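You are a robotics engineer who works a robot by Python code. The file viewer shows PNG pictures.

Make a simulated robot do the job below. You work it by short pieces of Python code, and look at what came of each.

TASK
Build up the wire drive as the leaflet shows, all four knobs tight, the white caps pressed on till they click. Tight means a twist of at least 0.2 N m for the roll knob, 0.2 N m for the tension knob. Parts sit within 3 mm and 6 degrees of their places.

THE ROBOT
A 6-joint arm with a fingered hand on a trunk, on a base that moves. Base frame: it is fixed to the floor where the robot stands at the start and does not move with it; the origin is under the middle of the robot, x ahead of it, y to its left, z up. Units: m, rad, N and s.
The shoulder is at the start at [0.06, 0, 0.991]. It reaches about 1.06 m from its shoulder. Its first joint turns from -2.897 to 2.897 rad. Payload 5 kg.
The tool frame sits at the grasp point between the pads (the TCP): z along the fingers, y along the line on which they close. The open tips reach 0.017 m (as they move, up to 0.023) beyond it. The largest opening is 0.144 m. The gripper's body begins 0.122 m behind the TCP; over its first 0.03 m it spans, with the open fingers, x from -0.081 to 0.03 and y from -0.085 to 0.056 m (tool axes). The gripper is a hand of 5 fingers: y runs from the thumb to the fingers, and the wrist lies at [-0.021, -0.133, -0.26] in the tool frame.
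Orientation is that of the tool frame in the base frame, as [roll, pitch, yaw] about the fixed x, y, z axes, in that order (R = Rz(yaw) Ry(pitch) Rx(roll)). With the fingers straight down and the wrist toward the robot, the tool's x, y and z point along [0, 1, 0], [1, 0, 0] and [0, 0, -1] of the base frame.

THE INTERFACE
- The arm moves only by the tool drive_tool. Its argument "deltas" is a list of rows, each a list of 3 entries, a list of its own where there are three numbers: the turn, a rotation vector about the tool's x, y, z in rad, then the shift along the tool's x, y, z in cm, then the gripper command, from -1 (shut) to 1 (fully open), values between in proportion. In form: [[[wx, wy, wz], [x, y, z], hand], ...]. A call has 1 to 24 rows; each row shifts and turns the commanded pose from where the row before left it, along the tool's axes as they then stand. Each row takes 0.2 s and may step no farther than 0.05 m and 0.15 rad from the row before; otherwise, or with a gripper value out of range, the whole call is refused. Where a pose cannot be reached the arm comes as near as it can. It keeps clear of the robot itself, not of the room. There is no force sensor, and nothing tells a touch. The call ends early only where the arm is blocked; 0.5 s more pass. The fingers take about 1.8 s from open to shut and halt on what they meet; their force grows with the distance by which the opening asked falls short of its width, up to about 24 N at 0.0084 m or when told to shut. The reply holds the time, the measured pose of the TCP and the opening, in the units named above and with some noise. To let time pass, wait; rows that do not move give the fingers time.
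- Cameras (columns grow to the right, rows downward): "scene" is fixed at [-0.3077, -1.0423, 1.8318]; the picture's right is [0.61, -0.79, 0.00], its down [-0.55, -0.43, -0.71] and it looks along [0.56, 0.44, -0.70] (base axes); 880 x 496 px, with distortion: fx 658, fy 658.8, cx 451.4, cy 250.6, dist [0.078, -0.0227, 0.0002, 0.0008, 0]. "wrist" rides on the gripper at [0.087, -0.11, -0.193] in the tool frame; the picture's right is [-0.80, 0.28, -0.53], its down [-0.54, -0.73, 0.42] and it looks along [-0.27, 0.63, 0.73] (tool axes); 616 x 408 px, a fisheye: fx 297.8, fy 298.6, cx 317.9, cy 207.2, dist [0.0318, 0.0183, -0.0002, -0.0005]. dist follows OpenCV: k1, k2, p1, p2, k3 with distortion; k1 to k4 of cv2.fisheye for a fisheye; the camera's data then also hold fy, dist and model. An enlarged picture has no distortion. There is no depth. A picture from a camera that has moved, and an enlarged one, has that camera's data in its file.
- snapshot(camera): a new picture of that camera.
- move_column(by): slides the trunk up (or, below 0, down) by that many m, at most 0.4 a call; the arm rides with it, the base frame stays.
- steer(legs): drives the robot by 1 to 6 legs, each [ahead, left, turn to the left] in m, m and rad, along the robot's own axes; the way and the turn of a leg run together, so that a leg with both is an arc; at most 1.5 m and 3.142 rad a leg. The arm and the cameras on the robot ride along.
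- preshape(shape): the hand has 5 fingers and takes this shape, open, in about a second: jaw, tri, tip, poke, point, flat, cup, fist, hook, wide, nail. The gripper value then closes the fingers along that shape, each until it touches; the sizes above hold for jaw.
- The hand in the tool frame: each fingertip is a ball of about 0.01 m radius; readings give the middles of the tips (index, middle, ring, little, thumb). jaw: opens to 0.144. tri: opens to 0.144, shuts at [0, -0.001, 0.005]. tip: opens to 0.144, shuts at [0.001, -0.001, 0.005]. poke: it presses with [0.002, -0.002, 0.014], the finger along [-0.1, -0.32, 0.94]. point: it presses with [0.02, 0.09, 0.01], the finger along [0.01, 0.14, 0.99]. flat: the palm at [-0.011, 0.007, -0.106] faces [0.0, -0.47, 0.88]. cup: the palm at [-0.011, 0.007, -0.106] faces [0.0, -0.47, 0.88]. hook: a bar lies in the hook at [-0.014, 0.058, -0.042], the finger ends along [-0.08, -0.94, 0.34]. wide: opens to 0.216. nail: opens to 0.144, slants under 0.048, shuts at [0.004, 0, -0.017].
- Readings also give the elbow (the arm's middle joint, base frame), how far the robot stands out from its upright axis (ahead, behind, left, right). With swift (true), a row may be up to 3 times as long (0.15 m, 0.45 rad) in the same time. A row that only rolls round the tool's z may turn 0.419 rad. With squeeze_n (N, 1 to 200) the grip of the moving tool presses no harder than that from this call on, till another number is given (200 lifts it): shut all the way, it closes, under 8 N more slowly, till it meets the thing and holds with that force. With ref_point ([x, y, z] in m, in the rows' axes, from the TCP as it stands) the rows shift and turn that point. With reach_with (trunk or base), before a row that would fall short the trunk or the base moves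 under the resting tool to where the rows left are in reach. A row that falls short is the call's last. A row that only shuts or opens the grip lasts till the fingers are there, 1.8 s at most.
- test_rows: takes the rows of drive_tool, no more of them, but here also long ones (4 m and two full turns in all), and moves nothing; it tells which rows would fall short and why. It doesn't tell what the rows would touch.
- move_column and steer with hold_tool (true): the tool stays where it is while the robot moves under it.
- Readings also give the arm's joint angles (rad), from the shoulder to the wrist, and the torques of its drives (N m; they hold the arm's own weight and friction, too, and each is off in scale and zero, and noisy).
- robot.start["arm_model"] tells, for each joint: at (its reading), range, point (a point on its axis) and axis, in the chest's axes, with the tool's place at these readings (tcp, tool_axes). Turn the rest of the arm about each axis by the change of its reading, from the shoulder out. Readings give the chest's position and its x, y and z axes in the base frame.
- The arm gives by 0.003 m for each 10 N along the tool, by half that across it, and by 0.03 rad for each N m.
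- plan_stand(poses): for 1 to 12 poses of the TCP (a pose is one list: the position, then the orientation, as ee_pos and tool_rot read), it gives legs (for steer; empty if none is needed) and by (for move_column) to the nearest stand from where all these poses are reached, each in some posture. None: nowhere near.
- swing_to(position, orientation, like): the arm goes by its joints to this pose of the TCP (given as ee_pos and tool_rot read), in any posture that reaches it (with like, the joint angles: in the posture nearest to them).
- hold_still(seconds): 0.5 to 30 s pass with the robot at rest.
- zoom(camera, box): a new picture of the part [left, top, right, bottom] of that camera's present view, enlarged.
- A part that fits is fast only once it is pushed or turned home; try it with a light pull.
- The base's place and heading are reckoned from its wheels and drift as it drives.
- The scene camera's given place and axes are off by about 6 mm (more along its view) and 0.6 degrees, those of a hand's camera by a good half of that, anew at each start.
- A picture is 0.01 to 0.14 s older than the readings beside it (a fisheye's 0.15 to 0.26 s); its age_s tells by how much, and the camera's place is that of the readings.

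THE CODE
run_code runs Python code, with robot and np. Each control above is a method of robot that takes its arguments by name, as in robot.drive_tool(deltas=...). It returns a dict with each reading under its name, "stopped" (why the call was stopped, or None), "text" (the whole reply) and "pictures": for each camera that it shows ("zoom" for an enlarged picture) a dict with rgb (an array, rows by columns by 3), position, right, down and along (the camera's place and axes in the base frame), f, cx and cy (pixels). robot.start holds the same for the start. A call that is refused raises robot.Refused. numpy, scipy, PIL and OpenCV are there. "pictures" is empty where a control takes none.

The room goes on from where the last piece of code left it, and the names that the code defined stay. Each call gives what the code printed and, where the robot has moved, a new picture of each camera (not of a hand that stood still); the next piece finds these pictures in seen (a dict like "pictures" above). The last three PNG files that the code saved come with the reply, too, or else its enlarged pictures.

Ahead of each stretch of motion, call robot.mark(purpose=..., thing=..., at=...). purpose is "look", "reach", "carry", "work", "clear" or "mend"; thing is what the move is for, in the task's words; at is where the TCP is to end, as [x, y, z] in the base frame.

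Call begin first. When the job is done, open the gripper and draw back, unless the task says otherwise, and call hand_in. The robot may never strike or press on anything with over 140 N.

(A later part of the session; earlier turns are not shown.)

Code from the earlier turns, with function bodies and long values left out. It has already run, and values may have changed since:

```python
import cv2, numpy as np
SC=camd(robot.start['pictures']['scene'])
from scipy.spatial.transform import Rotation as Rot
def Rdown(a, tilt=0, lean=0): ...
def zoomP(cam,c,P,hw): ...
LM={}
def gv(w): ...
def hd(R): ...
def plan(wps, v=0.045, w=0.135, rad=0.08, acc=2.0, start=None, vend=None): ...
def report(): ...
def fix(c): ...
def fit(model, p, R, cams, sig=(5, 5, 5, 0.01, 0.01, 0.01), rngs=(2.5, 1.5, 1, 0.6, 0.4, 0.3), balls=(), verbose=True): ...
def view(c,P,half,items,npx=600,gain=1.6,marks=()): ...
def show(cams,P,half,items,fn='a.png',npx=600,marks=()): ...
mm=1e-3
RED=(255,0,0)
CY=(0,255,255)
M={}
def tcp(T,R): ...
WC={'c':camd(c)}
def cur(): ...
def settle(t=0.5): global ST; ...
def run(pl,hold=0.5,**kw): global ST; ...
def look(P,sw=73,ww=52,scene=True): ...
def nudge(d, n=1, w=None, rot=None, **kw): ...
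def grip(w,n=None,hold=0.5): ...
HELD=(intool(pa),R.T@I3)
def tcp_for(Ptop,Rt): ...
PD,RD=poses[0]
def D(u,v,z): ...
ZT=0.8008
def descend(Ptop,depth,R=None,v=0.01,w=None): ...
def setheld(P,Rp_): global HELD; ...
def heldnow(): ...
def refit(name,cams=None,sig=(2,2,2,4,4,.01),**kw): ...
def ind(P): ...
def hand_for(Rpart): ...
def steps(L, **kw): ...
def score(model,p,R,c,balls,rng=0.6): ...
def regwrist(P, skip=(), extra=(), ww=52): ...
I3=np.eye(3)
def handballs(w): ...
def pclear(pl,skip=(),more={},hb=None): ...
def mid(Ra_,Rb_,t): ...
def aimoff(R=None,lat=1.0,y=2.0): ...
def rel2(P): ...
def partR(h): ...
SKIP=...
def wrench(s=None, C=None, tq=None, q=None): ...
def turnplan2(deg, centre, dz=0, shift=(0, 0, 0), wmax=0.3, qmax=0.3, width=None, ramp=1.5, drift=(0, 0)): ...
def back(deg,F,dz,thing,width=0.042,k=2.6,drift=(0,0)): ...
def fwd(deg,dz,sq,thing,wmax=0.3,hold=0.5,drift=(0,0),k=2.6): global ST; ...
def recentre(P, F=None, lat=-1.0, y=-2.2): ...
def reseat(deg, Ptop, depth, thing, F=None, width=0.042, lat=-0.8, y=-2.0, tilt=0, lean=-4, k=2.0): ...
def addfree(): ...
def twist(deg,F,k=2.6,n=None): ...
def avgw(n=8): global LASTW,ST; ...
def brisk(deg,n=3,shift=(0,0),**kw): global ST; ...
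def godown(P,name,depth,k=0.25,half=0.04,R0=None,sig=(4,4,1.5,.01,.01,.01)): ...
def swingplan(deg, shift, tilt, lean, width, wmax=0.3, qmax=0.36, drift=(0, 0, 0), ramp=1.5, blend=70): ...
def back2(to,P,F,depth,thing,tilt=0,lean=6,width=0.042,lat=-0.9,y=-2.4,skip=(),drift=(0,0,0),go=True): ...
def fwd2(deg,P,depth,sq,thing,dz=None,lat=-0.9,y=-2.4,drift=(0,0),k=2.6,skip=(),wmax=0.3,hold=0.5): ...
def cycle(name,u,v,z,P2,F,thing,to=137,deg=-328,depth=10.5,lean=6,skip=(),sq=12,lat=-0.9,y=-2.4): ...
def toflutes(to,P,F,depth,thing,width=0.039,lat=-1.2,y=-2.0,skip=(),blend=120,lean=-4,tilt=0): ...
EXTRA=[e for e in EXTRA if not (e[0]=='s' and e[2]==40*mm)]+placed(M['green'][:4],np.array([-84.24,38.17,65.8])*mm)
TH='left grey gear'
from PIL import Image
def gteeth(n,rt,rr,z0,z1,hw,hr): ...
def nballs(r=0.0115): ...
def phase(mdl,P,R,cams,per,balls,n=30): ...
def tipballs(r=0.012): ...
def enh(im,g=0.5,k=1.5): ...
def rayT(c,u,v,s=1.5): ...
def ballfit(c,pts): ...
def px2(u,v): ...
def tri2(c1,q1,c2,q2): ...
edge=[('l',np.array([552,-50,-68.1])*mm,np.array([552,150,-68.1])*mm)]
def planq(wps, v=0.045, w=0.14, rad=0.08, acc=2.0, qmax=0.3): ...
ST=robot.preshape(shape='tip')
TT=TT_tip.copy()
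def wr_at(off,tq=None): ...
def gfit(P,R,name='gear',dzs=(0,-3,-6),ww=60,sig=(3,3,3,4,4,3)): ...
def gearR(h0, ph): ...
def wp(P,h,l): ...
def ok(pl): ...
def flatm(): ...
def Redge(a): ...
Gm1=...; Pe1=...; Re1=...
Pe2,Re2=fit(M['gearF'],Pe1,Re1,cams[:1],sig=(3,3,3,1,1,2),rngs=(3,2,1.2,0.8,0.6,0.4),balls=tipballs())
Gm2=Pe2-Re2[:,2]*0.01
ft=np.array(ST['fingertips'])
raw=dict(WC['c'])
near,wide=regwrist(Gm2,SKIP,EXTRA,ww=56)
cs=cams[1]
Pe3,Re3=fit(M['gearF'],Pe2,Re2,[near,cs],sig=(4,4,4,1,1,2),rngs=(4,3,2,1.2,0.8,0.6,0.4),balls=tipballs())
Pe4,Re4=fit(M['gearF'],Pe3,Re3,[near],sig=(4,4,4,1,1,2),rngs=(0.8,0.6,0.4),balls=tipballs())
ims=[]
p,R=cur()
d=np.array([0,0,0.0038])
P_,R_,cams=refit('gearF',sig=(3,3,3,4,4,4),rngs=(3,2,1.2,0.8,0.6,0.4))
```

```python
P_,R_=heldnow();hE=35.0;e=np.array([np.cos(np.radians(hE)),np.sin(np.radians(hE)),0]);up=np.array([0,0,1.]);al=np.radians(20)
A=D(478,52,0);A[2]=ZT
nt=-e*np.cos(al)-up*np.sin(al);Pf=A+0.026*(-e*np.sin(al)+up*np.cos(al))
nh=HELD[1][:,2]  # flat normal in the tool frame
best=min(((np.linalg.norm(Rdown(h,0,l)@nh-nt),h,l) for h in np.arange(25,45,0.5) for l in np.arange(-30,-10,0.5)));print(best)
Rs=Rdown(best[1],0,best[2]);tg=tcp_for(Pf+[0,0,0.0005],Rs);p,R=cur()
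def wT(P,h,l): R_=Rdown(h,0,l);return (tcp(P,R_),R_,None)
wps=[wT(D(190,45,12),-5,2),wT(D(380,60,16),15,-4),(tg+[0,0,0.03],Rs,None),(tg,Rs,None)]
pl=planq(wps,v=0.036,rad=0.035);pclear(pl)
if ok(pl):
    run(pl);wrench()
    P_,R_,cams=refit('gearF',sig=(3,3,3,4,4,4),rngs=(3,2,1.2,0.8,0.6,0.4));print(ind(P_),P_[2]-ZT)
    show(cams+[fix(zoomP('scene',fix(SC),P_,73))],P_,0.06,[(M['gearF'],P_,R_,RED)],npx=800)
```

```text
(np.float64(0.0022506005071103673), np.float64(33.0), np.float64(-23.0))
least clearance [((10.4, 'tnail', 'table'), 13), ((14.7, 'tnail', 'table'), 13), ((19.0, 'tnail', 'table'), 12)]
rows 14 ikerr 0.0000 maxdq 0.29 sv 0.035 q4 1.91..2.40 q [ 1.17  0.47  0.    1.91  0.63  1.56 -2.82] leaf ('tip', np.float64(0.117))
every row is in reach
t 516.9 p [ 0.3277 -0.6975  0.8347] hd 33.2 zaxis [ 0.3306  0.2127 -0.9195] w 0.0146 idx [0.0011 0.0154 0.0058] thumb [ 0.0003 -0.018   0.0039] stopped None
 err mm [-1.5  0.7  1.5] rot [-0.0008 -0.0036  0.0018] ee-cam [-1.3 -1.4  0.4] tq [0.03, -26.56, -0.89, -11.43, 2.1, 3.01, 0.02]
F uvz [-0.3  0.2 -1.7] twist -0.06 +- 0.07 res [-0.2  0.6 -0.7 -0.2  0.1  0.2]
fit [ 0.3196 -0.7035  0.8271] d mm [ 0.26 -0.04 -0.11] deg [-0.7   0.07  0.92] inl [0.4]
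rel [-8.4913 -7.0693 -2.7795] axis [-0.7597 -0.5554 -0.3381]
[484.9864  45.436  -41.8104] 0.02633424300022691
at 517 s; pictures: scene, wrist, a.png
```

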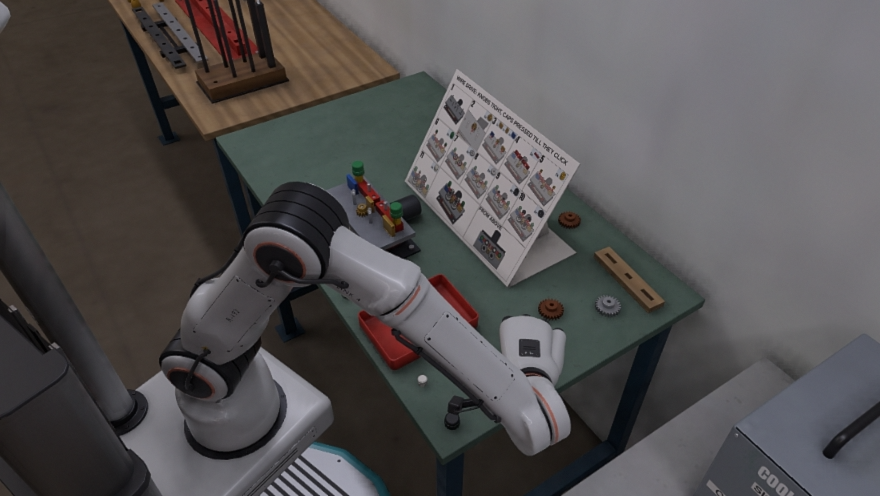

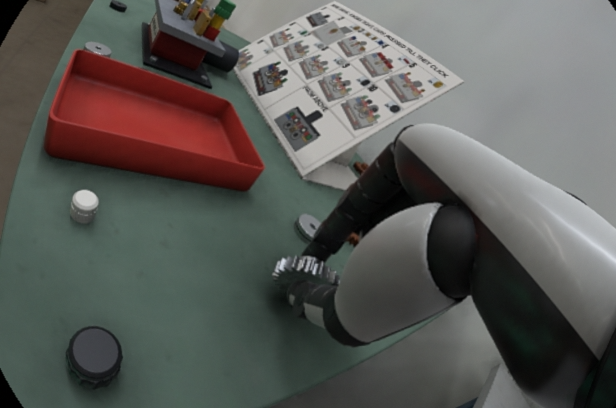

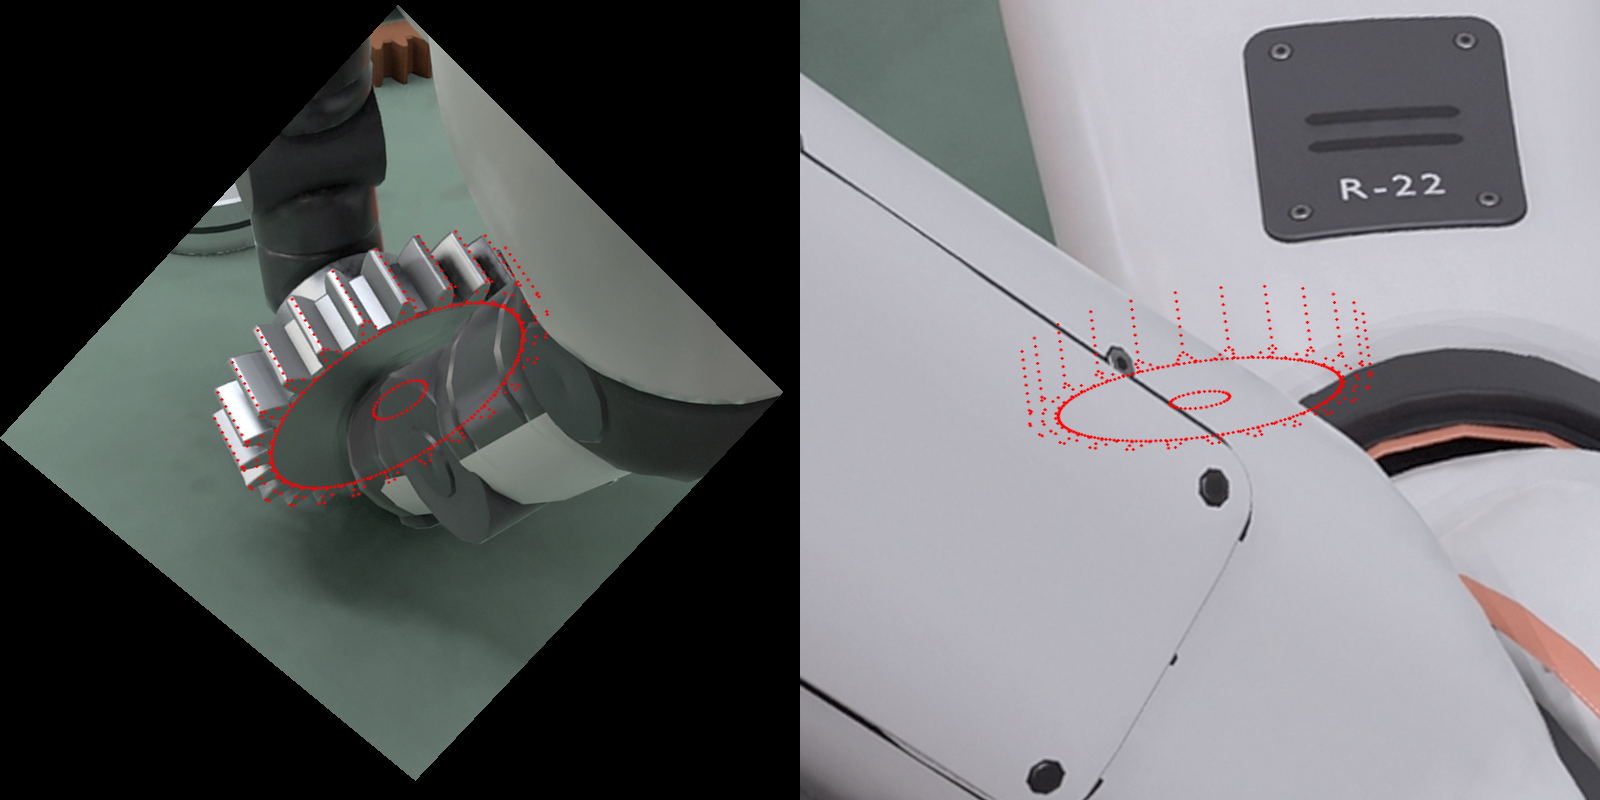

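```python
p,R=cur();Gc=A-0.026*e
Rf=Rdown(35,0,-5);pf=tcp(Gc+[0,0,0.025]+aimoff(Rf),Rf);p1=p-[0,0,0.002]
rows=[[[0,0,0],(100*R.T@(p1-p)).tolist(),-1]];N=6;Pk,Rk=p1,R
for i in range(1,N+1):
    t=i/N;Rn_=mid(R,Rf,t);Pn=p1+(pf-p1)*t+[0,0,0.002*np.sin(np.pi*t)]
    rows.append([Rot.from_matrix(Rk.T@Rn_).as_rotvec().tolist(),(100*Rk.T@(Pn-Pk)).tolist(),gv(0.022+0.054*min(1,t*1.2))]);Pk,Rk=Pn,Rn_
run(dict(rows=rows,P=[pf],R=[Rf],w=0.076));wrench()
cw=look(Gc+[0,0,0.01],ww=75,scene=False)[0];best=[]
for dx in np.arange(-15,15.1,2):
    for dy in np.arange(-15,15.1,2):
        P=np.array([Gc[0]+dx*mm,Gc[1]+dy*mm,0.821]);best.append((score(M['gearH'],P,I3,cw,tipballs()),dx,dy))
best.sort(reverse=True);print(best[:3]);P=np.array([Gc[0]+best[0][1]*mm,Gc[1]+best[0][2]*mm,0.821])
def gearfind(P,cw,sig=(3,3,1.5,.01,.01,.01)):
    P,Rq=fit(M['gearH'],P,I3,[cw],sig=sig,rngs=(3,2,1.2,0.8,0.6,0.4),balls=tipballs())
    Rq=phase(M['gear'][6:],P,Rq,[cw],15,tipballs(),15)
    P,Rq=fit(M['gear'],P,Rq,[cw],sig=(2,2,2,.01,.01,3),rngs=(0.8,0.6,0.4,0.3),balls=tipballs());print(ind(P),'rel',rel2(P),'gaps at heading %.1f'%((np.degrees(np.arctan2(Rq[1,0],Rq[0,0]))+7.5)%15));return P,Rq
Pg,Rg_=gearfind(P,cw)
Image.fromarray(view(cw,Pg-[0,0,0.008],0.06,[(M['gear'],Pg,Rg_,RED),(edge,PD,RD,CY)],800,gain=2)).save('a.png')
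```

```text
t 519.4 p [ 0.3082 -0.7127  0.8293] hd 34.7 zaxis [ 0.0721  0.048  -0.9962] w 0.0795 idx [-0.0002  0.0483  0.0057] thumb [ 0.0003 -0.0514  0.0037] stopped None
 err mm [-0.6 -0.5 -1.4] rot [-0.0016 -0.0005 -0.0052] ee-cam [1.2 0.8 1.6] tq [-0.14, -25.15, -0.62, -11.72, 1.71, 1.88, -0.05]
F uvz [ 0.3 -0.1  0.7] twist -0.05 +- 0.05 res [ 0.7  0.   0.8  0.5  0.2 -0.4]
[(172.74315715367618, np.float64(-1.0), np.float64(1.0)), (131.34210556171183, np.float64(-3.0), np.float64(1.0)), (95.54110469682726, np.float64(-3.0), np.float64(-1.0))]
fit [ 0.3055 -0.7132  0.8202] d mm [-0.32 -0.26 -0.79] deg [0. 0. 0.] inl [0.68]
phase 14.0 [75 45 38 37 32 41 48 49 50 49 30 44 30 49 84]
fit [ 0.3054 -0.7132  0.8204] d mm [-0.13  0.    0.18] deg [0.   0.   0.01] inl [0.61]
[498.6903  34.9455 -48.5527] rel [ 0.49 -2.   -4.03] gaps at heading 6.5
at 519 s; pictures: scene, wrist, a.png
```

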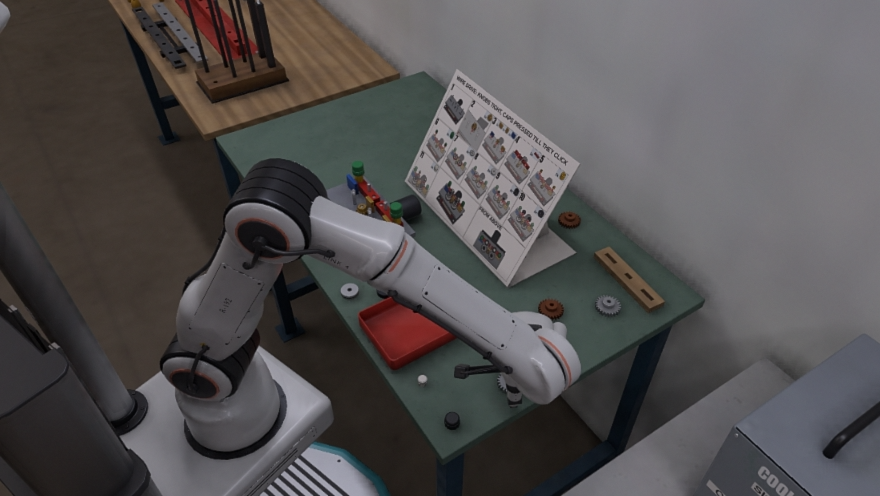

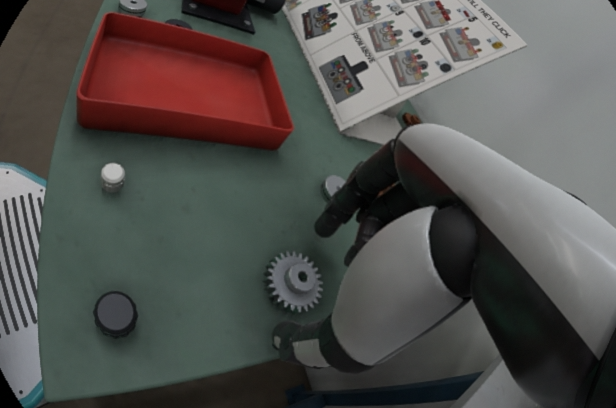

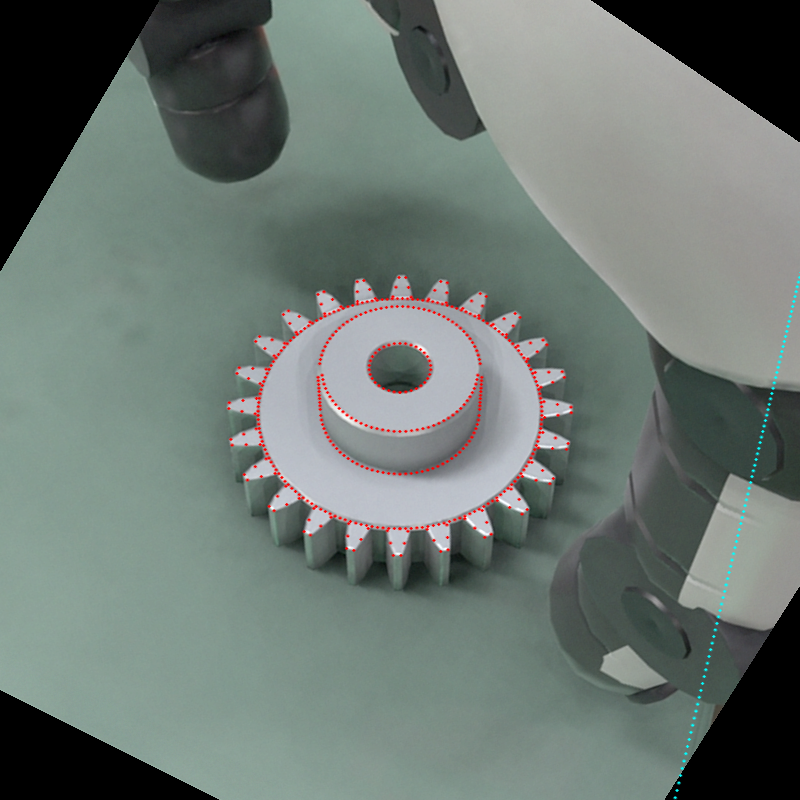

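```python
Rd_=Rdown(36.5,0,2);tg=tcp(Pg+aimoff(Rd_,1.1,1.0)+[0,0,-0.0065],Rd_)
robot.mark(purpose='reach',thing=TH,at=list(map(float,tg)))
run(plan([(tg+[0,0,0.005],Rd_,0.058),(tg,Rd_,0.056)],v=0.006,w=0.06,rad=0.003,acc=1),hold=0,squeeze_n=200)
grip(0,3,hold=0);wrench()
du=539.5-ind(Pg)[0];p,R=cur();p2=p+np.r_[RD[:2,0],0]*du*mm
robot.mark(purpose='carry',thing=TH,at=list(map(float,D(-36.58,0,25))))
run(plan([(p2,R,0)],v=0.012,acc=1.5));wrench()
P=Pg+np.r_[RD[:2,0],0]*du*mm;cw=look(P-[0,0,0.008],ww=60,scene=False)[0];Pg1,Rg1=gearfind(P,cw)
p,R=cur();ft=np.array(ST['fingertips'])
Image.fromarray(view(cw,Pg1-[0,0,0.008],0.06,[(M['gear'],Pg1,Rg1,RED),(edge,PD,RD,CY)],800,gain=2,marks=[p+R@ft[0],p+R@ft[4]])).save('a.png')
```

```text
t 520.8 p [ 0.3055 -0.7121  0.8185] hd 36.3 zaxis [-0.0249 -0.0192 -0.9995] w 0.0548 idx [0.0002 0.0359 0.0053] thumb [ 0.0002 -0.0375  0.0038] stopped None
 err mm [-1.4 -0.5 -0.1] rot [ 0.0014 -0.0032 -0.0032] ee-cam [0.  0.5 0.3] tq [0.18, -25.16, -0.77, -12.22, 1.55, 1.49, -0.05]
t 522.1 p [ 0.3061 -0.711   0.8204] hd 36.5 zaxis [-0.0245 -0.0205 -0.9995] w 0.0464 idx [0.     0.0333 0.0056] thumb [ 0.0009 -0.0325  0.0035] stopped None
 err mm [0.6 1.2 1.9] rot [-0.0012 -0.0004  0.0029] ee-cam [-0.5 -1.4 -0.2] tq [-0.54, -25.32, -0.45, -11.95, 1.5, 1.62, -0.01]
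F uvz [ 0.8 -0.1  0.8] twist -0.05 +- 0.05 res [-0.3 -0.6  0.1 -0.2 -0.2  0.2]
t 524.1 p [ 0.2935 -0.7507  0.8199] hd 36.3 zaxis [-0.0254 -0.0181 -0.9995] w 0.0432 idx [0.0002 0.0328 0.0066] thumb [-0.0002 -0.0308  0.004 ] stopped None
 err mm [ 0.2 -1.  -0.4] rot [ 0.0023  0.0008 -0.0036] ee-cam [-0.8 -0.8  1.3] tq [0.37, -26.3, -0.71, -11.9, 1.07, 0.98, -0.09]
F uvz [-1.1  0.1  3. ] twist -0.01 +- 0.05 res [-0.4 -1.   0.3 -0.1 -0.3  0.2]
fit [ 0.2934 -0.7522  0.8204] d mm [ 0.77 -0.26 -0.02] deg [-0. -0. -0.] inl [0.68]
phase 13.0 [39 30 30 29 36 38 43 41 49 28 39 35 31 65 62]
fit [ 0.2931 -0.7522  0.8208] d mm [-0.26  0.03  0.4 ] deg [-0.   -0.    0.25] inl [0.56]
[539.5574  35.4992 -48.0786] rel [-1.67 -0.05  5.61] gaps at heading 5.8
at 524 s; pictures: scene, wrist, a.png
```

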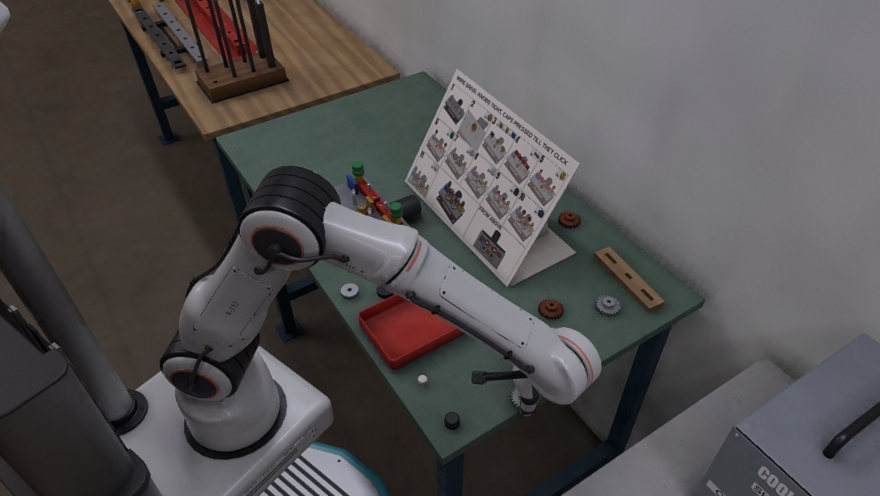

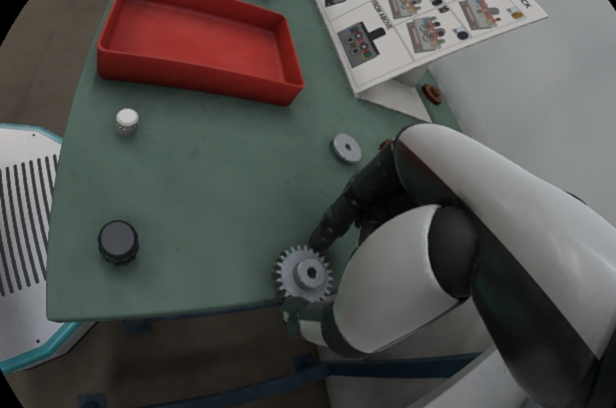

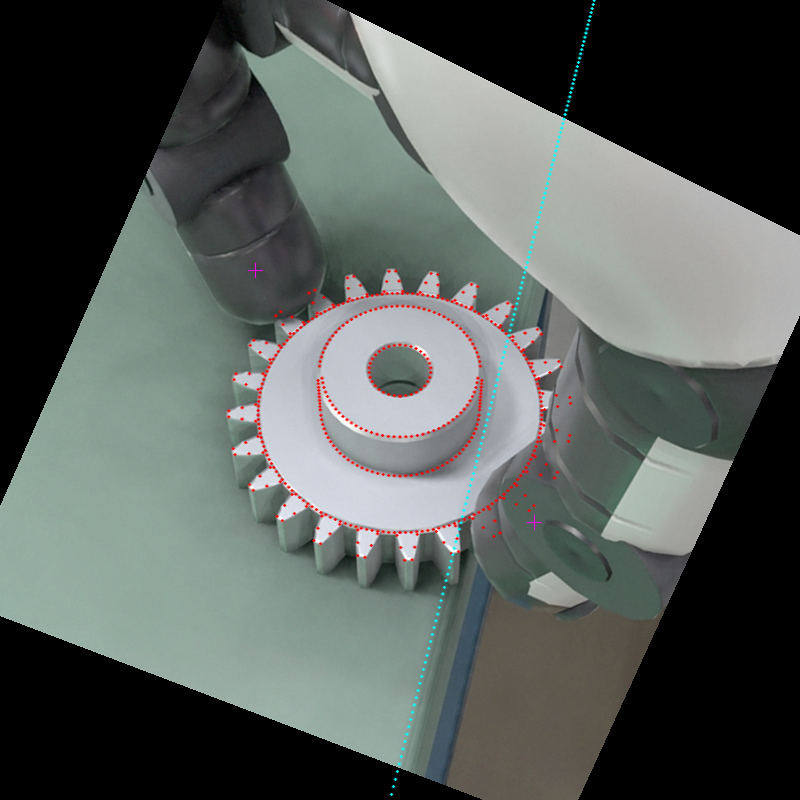

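```python
def rimgrip(P,dz,dlean,lat=0.0):
    p,R=cur();T0=p+R@TT;la=np.array([-R[1,1],R[0,1],0]);Q=Rot.from_rotvec(R[:,0]*np.radians(dlean)).as_matrix();p1=T0+Q@(p-T0)+[0,0,dz*mm]+la*lat*mm
    rows=[[[0,0,0],[0,0,0],gv(0.054)]];Pk,Rk=p,R
    for t in (0.5,1):
        Rn_=mid(R,Q@R,t);Pn=p+(p1-p)*t;rows.append([Rot.from_matrix(Rk.T@Rn_).as_rotvec().tolist(),(100*Rk.T@(Pn-Pk)).tolist(),gv(0.054)]);Pk,Rk=Pn,Rn_
    rows.append([[0,0,0],[0,0,0],-1])
    run(dict(rows=rows,P=[p1],R=[Q@R],w=0),squeeze_n=14);wrench()
rimgrip(Pg1,-5.5,-5.1,-0.5)
P_,R_,c2=gfit(Pg1,Rg1,dzs=(0,));setheld(P_,R_)
p,R=cur();ft=np.array(ST['fingertips']);print('tip heights over the gear bottom',[round(float((p+R@f-P_)@R_[:,2]*1000+20),1) for f in (ft[0],ft[4])])
steps([[1,0,3],[1,0,6],[0,0,5]]);wrench()
P2,R2,c3=gfit(*heldnow());setheld(P2,R2)
p,R=cur();ft=np.array(ST['fingertips']);print('tip heights over the gear bottom',[round(float((p+R@f-P2)@R2[:,2]*1000+20),1) for f in (ft[0],ft[4])],'in hand',HELD[1][:,2])
Image.fromarray(np.hstack([view(c2,P_-[0,0,0.012],0.055,[(M['gear'],P_,R_,RED)],800,gain=2),view(c3,P2-[0,0,0.012],0.055,[(M['gear'],P2,R2,RED)],800,gain=2)])).save('a.png')
```

```text
t 527.7 p [ 0.2964 -0.7502  0.8155] hd 36.5 zaxis [ 0.0482  0.0341 -0.9983] w 0.0456 idx [0.0002 0.0323 0.0064] thumb [-0.0002 -0.0343  0.0045] stopped None
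 err mm [2.9 1.1 1. ] rot [-0.0007 -0.0021  0.0036] ee-cam [-0.8 -1.2  0.6] tq [0.11, -26.41, -0.27, -12.05, 1.27, 1.12, -0.09]
F uvz [-1.2 -0.7  3.4] twist 0.01 +- 0.05 res [-1.  -0.6 -0.8 -0.7 -0.3  0.6]
[334] [ 0.295  -0.7511  0.821 ] rel [-0.56 -0.87 10.34] axis [ 0.0007 -0.005   1.    ]
tip heights over the gear bottom [9.9, 8.1]
t 529.3 p [ 0.2926 -0.7521  0.8286] hd 36.5 zaxis [ 0.0448  0.0309 -0.9985] w 0.0381 idx [0.0012 0.0265 0.0053] thumb [ 0.     -0.0288  0.0041] stopped None
 err mm [-3.1  0.1 -0.9] rot [-0.0032  0.0035 -0.0005] ee-cam [ 0.8 -0.5 -0. ] tq [0.04, -27.28, -0.57, -13.12, 1.88, 2.0, 0.02]
F uvz [-0.1 -0.1 -1.4] twist 0.02 +- 0.05 res [ 0.3  1.2 -0.5  0.   0.3 -0.1]
[298, 264, 133] [ 0.2944 -0.7498  0.8307] rel [0.07 3.51 6.89] axis [0.0649 0.1021 0.9926]
tip heights over the gear bottom [16.9, 8.8] in hand [ 0.0418  0.1667 -0.9851]
at 529 s; pictures: scene, wrist, a.png
```

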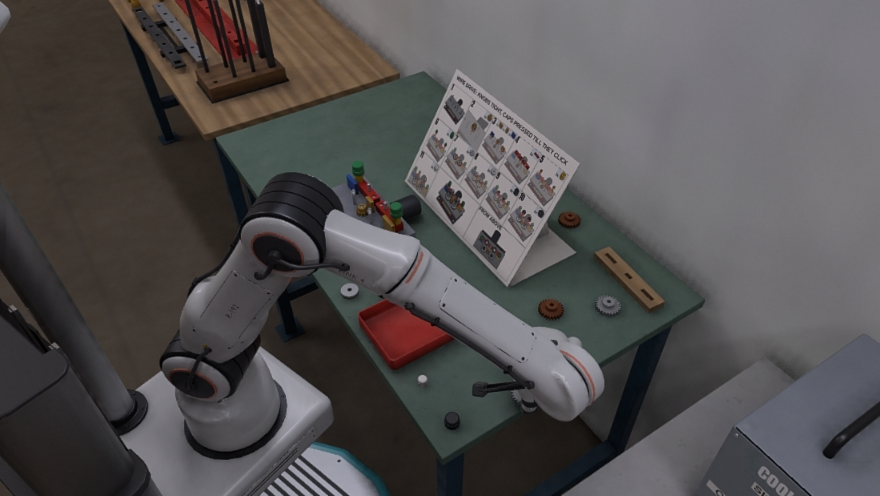

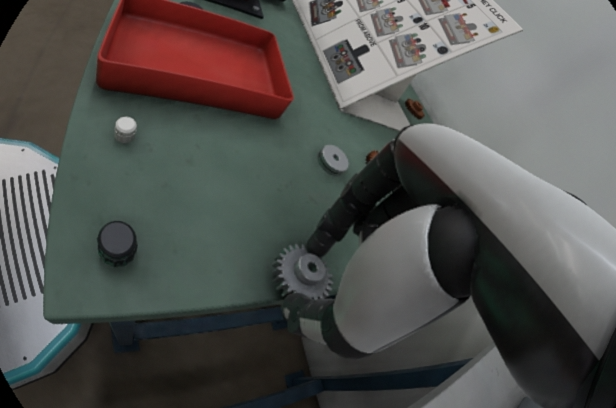

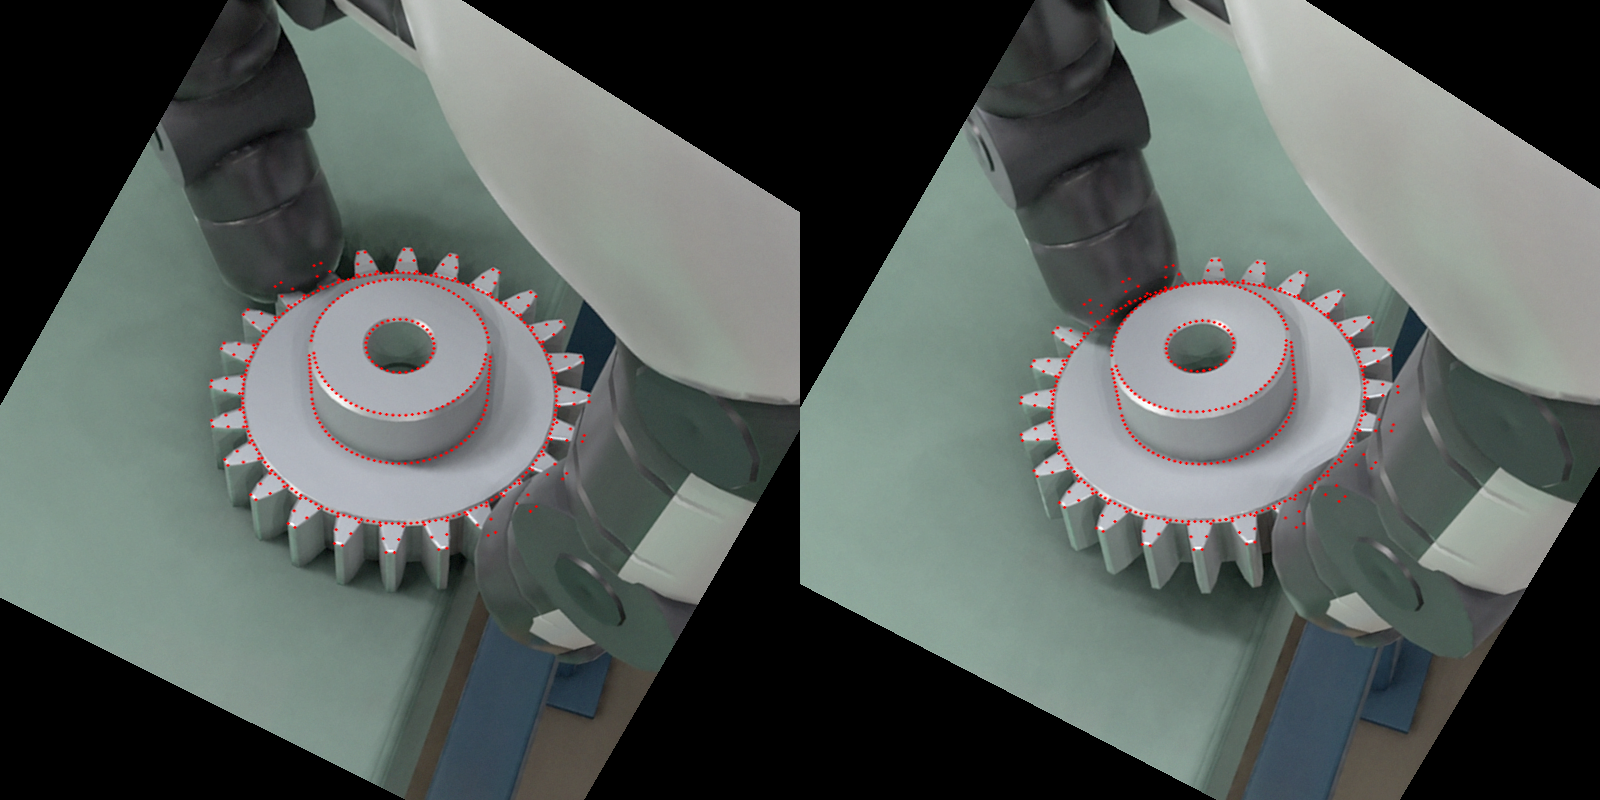

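```python
settle(0.5);report();wrench()
P3,R3,c4=gfit(*heldnow());p,R=cur();ft=np.array(ST['fingertips']);print('tip heights',[round(float((p+R@f-P3)@R3[:,2]*1000+20),1) for f in (ft[0],ft[4])],'in hand',R.T@R3[:,2],ind(P3))
cs=fix(zoomP('scene',fix(SC),P3,50))
Image.fromarray(np.hstack([view(c4,P3-[0,0,0.012],0.045,[],900,gain=2.2),view(cs,P3-[0,0,0.012],0.045,[(M['gear'],P3,R3,RED)],900,gain=2)])).save('a.png')
```

```text
t 529.9 p [ 0.2926 -0.7522  0.8285] hd 36.5 zaxis [ 0.0449  0.0311 -0.9985] w 0.0381 idx [0.0012 0.0265 0.0053] thumb [ 0.     -0.0288  0.0041] stopped None
F uvz [ 0.1  0.1 -1.1] twist -0.00 +- 0.05 res [ 0.2  0.3  0.   0.1  0.1 -0.1]
[299, 298, 86] [ 0.2947 -0.7499  0.83  ] rel [-0.15  3.83  6.34] axis [0.0623 0.1032 0.9927]
tip heights [17.4, 9.3] in hand [ 0.0443  0.1654 -0.9852] [536.848   36.2975 -38.8233]
at 530 s; pictures: scene, wrist, a.png
```

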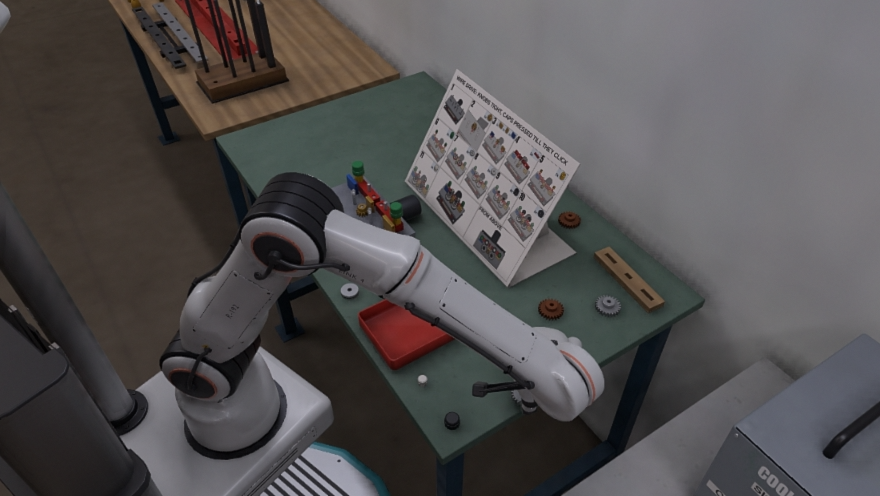

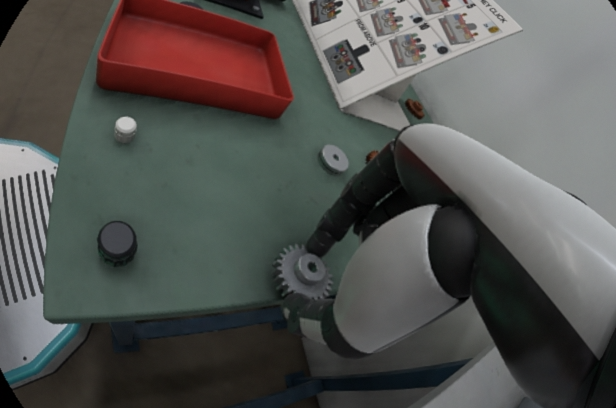

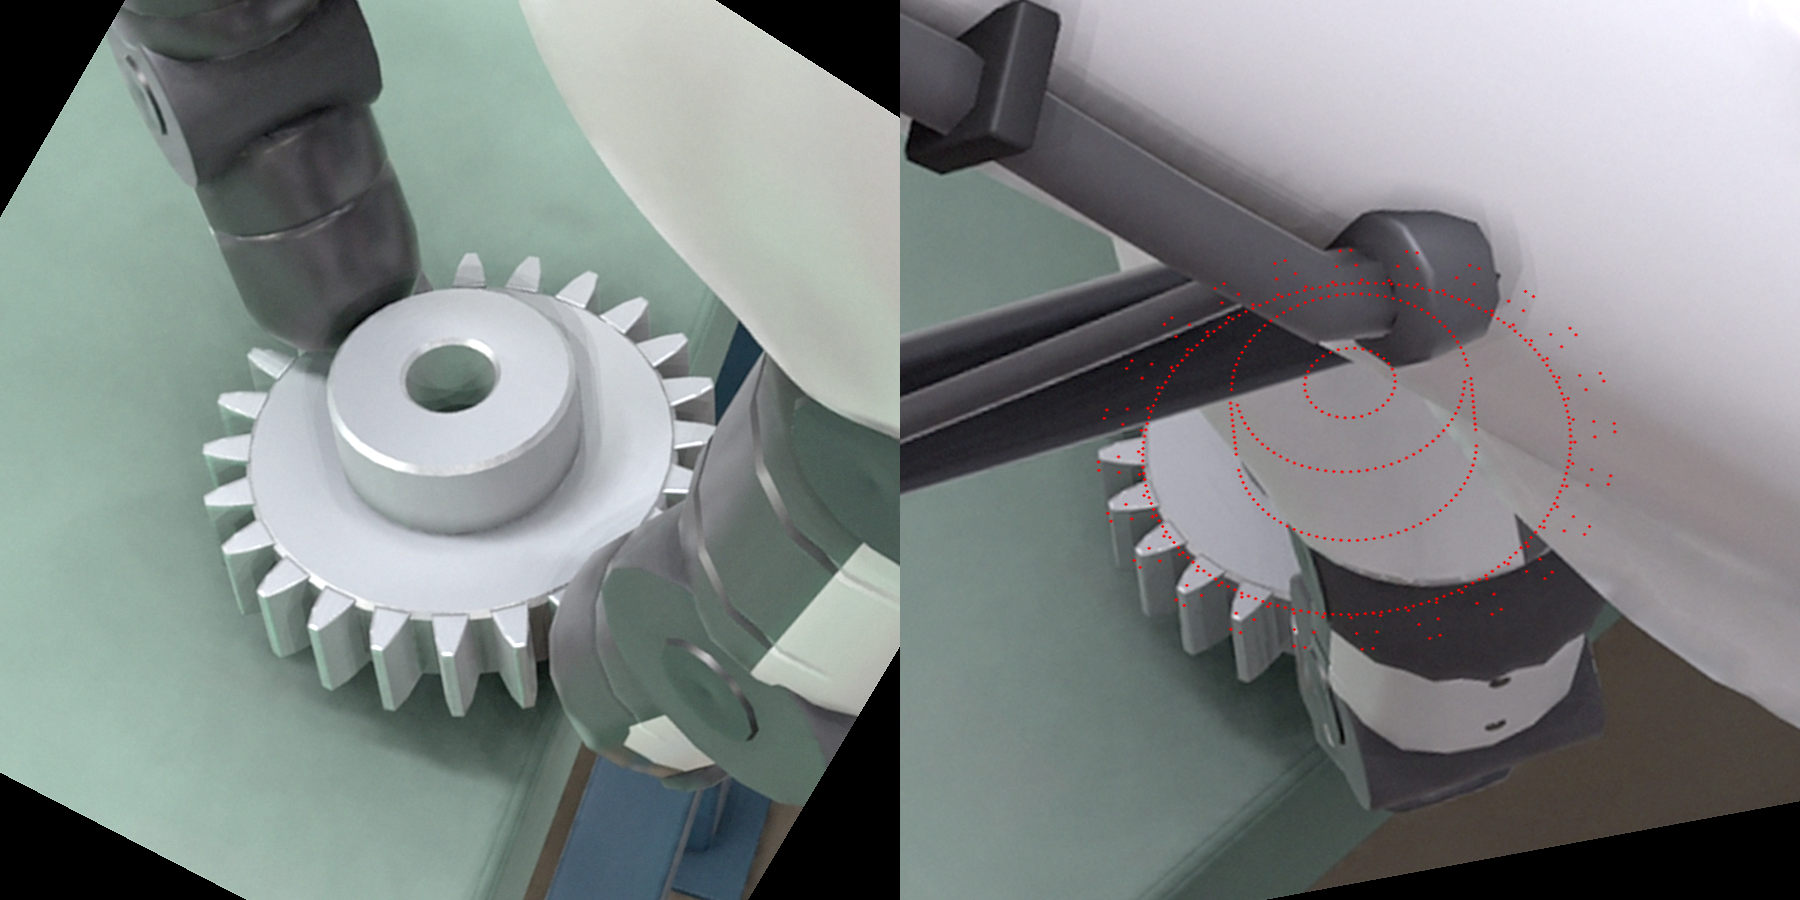

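```python
Hs=[(ST['time_s'],R.T@(P3-p),R.T@R3[:,2])];setheld(P3,R3)
Rp2=partR(18);Rt=hand_for(Rp2);print(hd(Rt),Rt[:,2])
Pt=LM['roll2']+[0,0,0.020+0.004]
wps=[(tcp_for(D(505,55,-27),mid(R,Rt,0.35)),mid(R,Rt,0.35),None),(tcp_for(Pt+[0,0,0.006],Rt),Rt,None)]
pl=planq(wps,v=0.03,w=0.1,rad=0.02,acc=1.5);pclear(pl,skip=('roll2',),hb=lambda w:handballs(0.038))
if ok(pl):
    run(pl);wrench()
    P4,R4,c4=gfit(*heldnow(),dzs=(0,-2));p,R=cur();ft=np.array(ST['fingertips']);print('tip heights',[round(float((p+R@f-P4)@R4[:,2]*1000+20),1) for f in (ft[0],ft[4])])
    Hs.append((ST['time_s'],R.T@(P4-p),R.T@R4[:,2]));print(Hs)
    cs=fix(zoomP('scene',fix(SC),P4,50))
    Image.fromarray(np.hstack([view(c4,P4-[0,0,0.012],0.045,[(M['gear'],P4,R4,RED)],900,gain=2.2),view(cs,P4-[0,0,0.012],0.045,[(M['gear'],P4,R4,RED)],900,gain=2)])).save('a.png')
```

```text
18.000194299737533 [ 0.1416  0.0964 -0.9852]
least clearance [((12.8, 'tnail', 'table'), 0), ((14.2, 'tnail', 'table'), 0), ((16.9, 'tnail', 'table'), 1)]
rows 7 ikerr 0.0000 maxdq 0.08 sv 0.109 q4 1.80..1.99 q [ 0.88  0.3   0.    1.99  0.81  1.04 -2.2 ] leaf ('idx', np.float64(0.092))
every row is in reach
t 532.2 p [ 0.4139 -0.6549  0.8395] hd 18.3 zaxis [ 0.1392  0.0974 -0.9855] w 0.0373 idx [0.0012 0.0265 0.0053] thumb [ 0.     -0.0288  0.0041] stopped None
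 err mm [ 0.2 -0.4 -1.1] rot [0.0003 0.0019 0.0048] ee-cam [-0.7  0.1  0.4] tq [0.15, -25.7, -0.29, -13.74, 1.91, 1.8, -0.02]
F uvz [-0.3  0.2 -2. ] twist -0.05 +- 0.05 res [ 0.3  0.5  0.1  0.2  0.2 -0.2]
[298, 298] [ 0.4167 -0.6534  0.8406] rel [-0.38  3.35  5.93] axis [-0.0116  0.0197  0.9997]
tip heights [18.0, 10.3]
[(529.9, array([ 0.0005,  0.0032, -0.0013]), array([ 0.0443,  0.1654, -0.9852])), (532.2, array([ 0.0006,  0.0033, -0.0005]), array([ 0.0706,  0.1581, -0.9849]))]
at 532 s; pictures: scene, wrist, a.png
```

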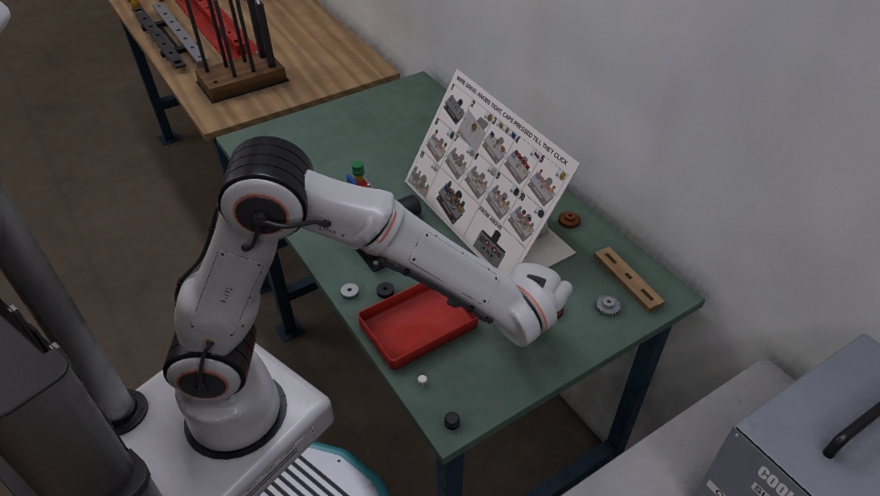

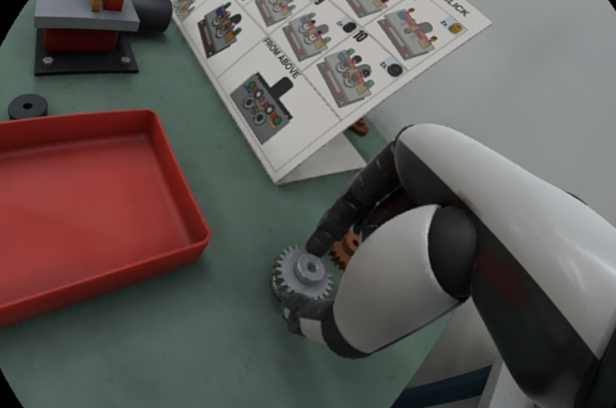

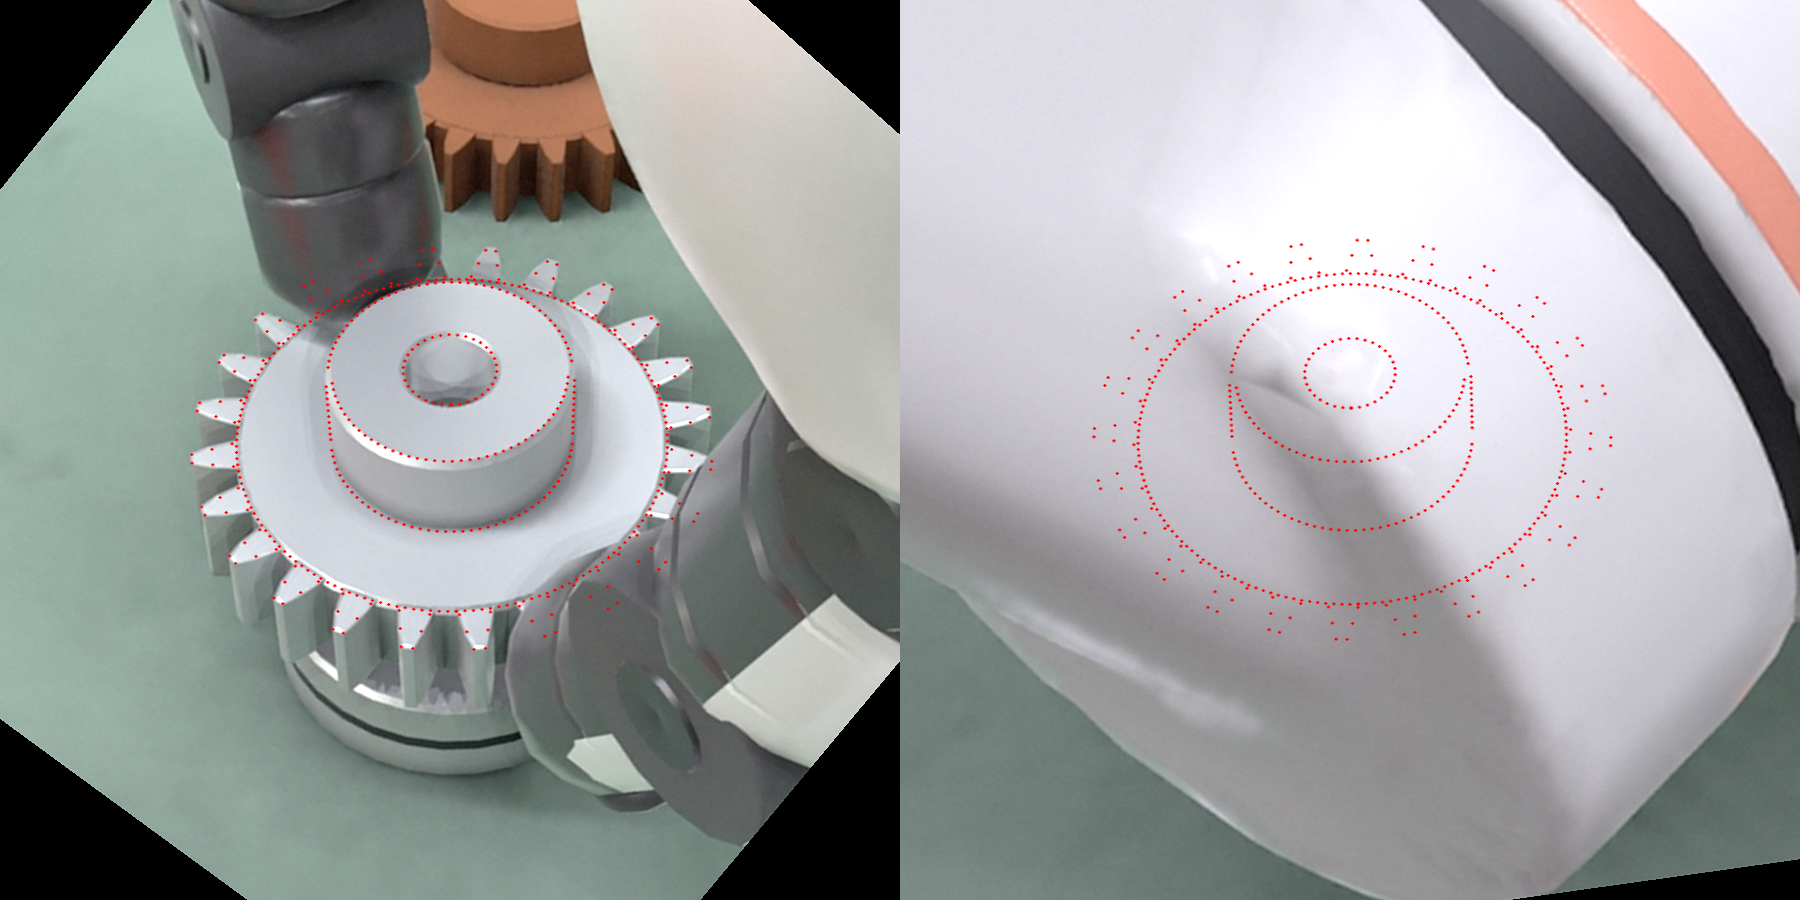

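```python
robot.mark(purpose='mend',thing=TH,at=list(map(float,LM['roll2']+[0,0,0.009])))
p,R=cur();e=np.r_[R[:2,1],0];e/=np.linalg.norm(e)
d1=np.array([0,0,-0.0078]);d2=e*0.005+[0,0,0.002]
rows=[[[0,0,0],(100*R.T@d1*0.6).tolist(),-1],[[0,0,0],(100*R.T@d1*0.4).tolist(),-1],[[0,0,0],[0,0,0],-1],[[0,0,0],(100*R.T@d2*0.4).tolist(),gv(0.05)],[[0,0,0],(100*R.T@d2*0.6).tolist(),gv(0.062)]]
run(dict(rows=rows,P=[p+d1+d2],R=[R],w=0.062));wrench()
P=P4+d1;cw=look(P-[0,0,0.008],ww=60,scene=False)[0];Pg1,Rg1=gearfind(P,cw)
p,R=cur();ft=np.array(ST['fingertips'])
Image.fromarray(view(cw,Pg1-[0,0,0.012],0.055,[(M['gear'],Pg1,Rg1,RED)],800,gain=2,marks=[p+R@ft[0],p+R@ft[4]])).save('a.png')
```

```text
t 534.4 p [ 0.4192 -0.6524  0.8351] hd 18.2 zaxis [ 0.142   0.0963 -0.9852] w 0.0631 idx [0.0003 0.0409 0.0068] thumb [-0.0002 -0.0433  0.0036] stopped None
 err mm [0.6 0.9 1.4] rot [-0.001  -0.0027 -0.0008] ee-cam [ 1.3 -0.3 -1.4] tq [0.13, -25.37, -0.46, -12.95, 1.68, 1.57, -0.03]
F uvz [-0.3  0.1 -0.1] twist -0.02 +- 0.05 res [ 0.2 -0.1  0.3  0.2  0.  -0.1]
fit [ 0.4158 -0.6542  0.8322] d mm [-0.91 -0.81 -0.56] deg [ 0.  0. -0.] inl [0.23]
phase 14.0 [30 27 25 28 28 27 26 28 24 28 23 26 22 27 30]
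fit [ 0.4158 -0.654   0.8321] d mm [ 0.01  0.13 -0.13] deg [-0.    0.    0.02] inl [0.21]
[407.8781 121.2472 -36.8528] rel [-1.44 -3.6   1.89] gaps at heading 6.5
at 534 s; pictures: scene, wrist, a.png
```

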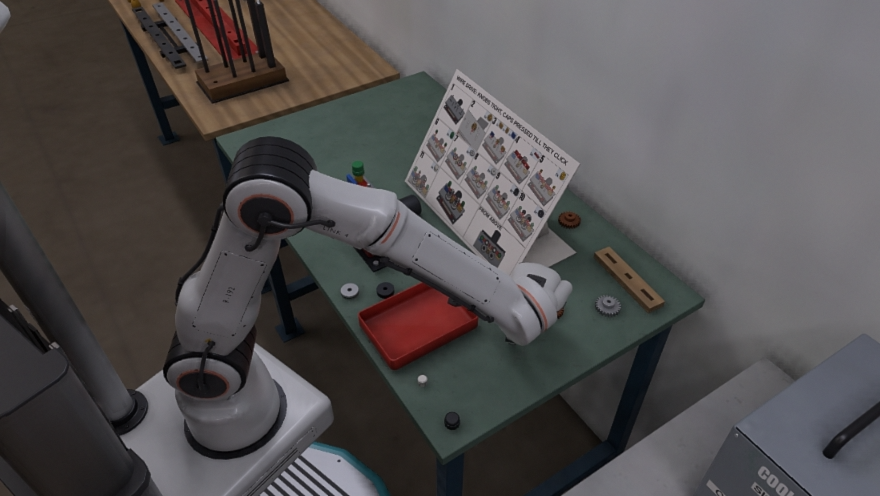

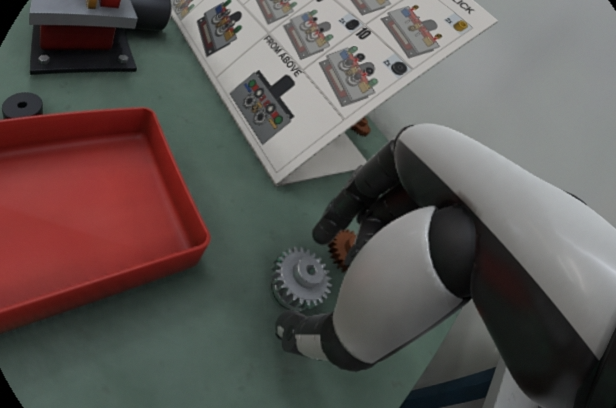

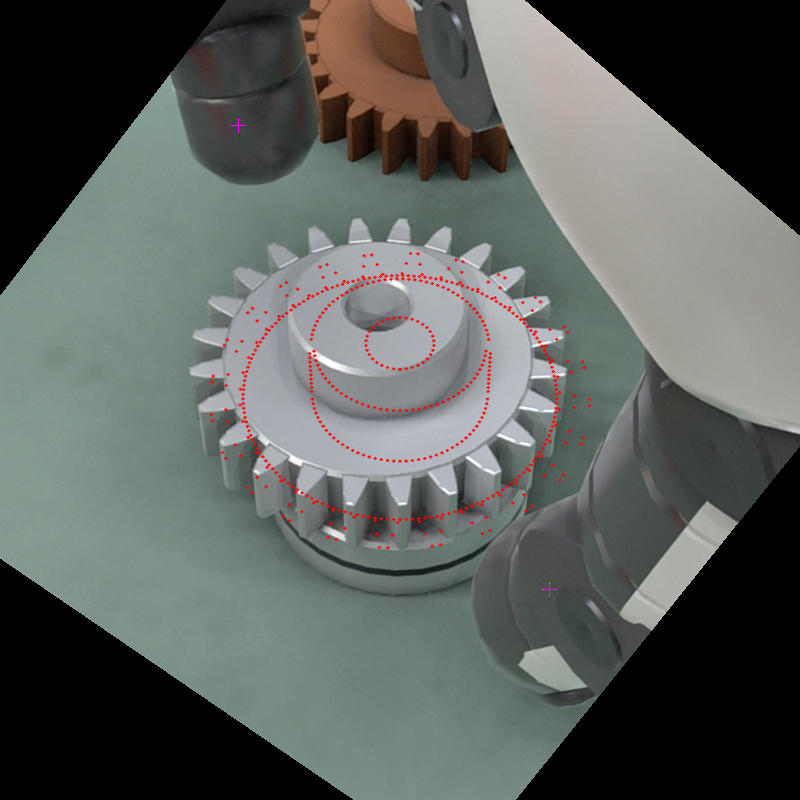

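```python
def gsearch(Pc,cw,rg=14):
    best=[]
    for dx in np.arange(-rg,rg+.1,2):
        for dy in np.arange(-rg,rg+.1,2):
            P=Pc+[dx*mm,dy*mm,0];best.append((score(M['gearH'],P,I3,cw,tipballs()),dx,dy))
    best.sort(reverse=True);print(best[:2]);return gearfind(Pc+[best[0][1]*mm,best[0][2]*mm,0],cw)
Pg1,Rg1=gsearch(np.array([0.4158,-0.654,0.8326]),cw)
Image.fromarray(view(cw,Pg1-[0,0,0.012],0.055,[(M['gear'],Pg1,Rg1,RED)],800,gain=2,marks=[p+R@ft[0],p+R@ft[4]])).save('a.png')
```

```text
[(166.42758569513336, np.float64(6.0), np.float64(2.0)), (130.52852791321953, np.float64(8.0), np.float64(2.0))]
fit [ 0.4224 -0.6523  0.8328] d mm [ 0.61 -0.29  0.16] deg [ 0.  0. -0.] inl [0.75]
phase 11.0 [34 33 52 47 45 59 38 32 43 32 67 88 78 37 41]
fit [ 0.4221 -0.6523  0.8331] d mm [-0.31  0.04  0.33] deg [ 0.    0.   -0.11] inl [0.67]
[404.2046 126.6749 -35.8472] rel [-1.71  2.95  2.89] gaps at heading 3.4
at 534 s; pictures: a.png
```

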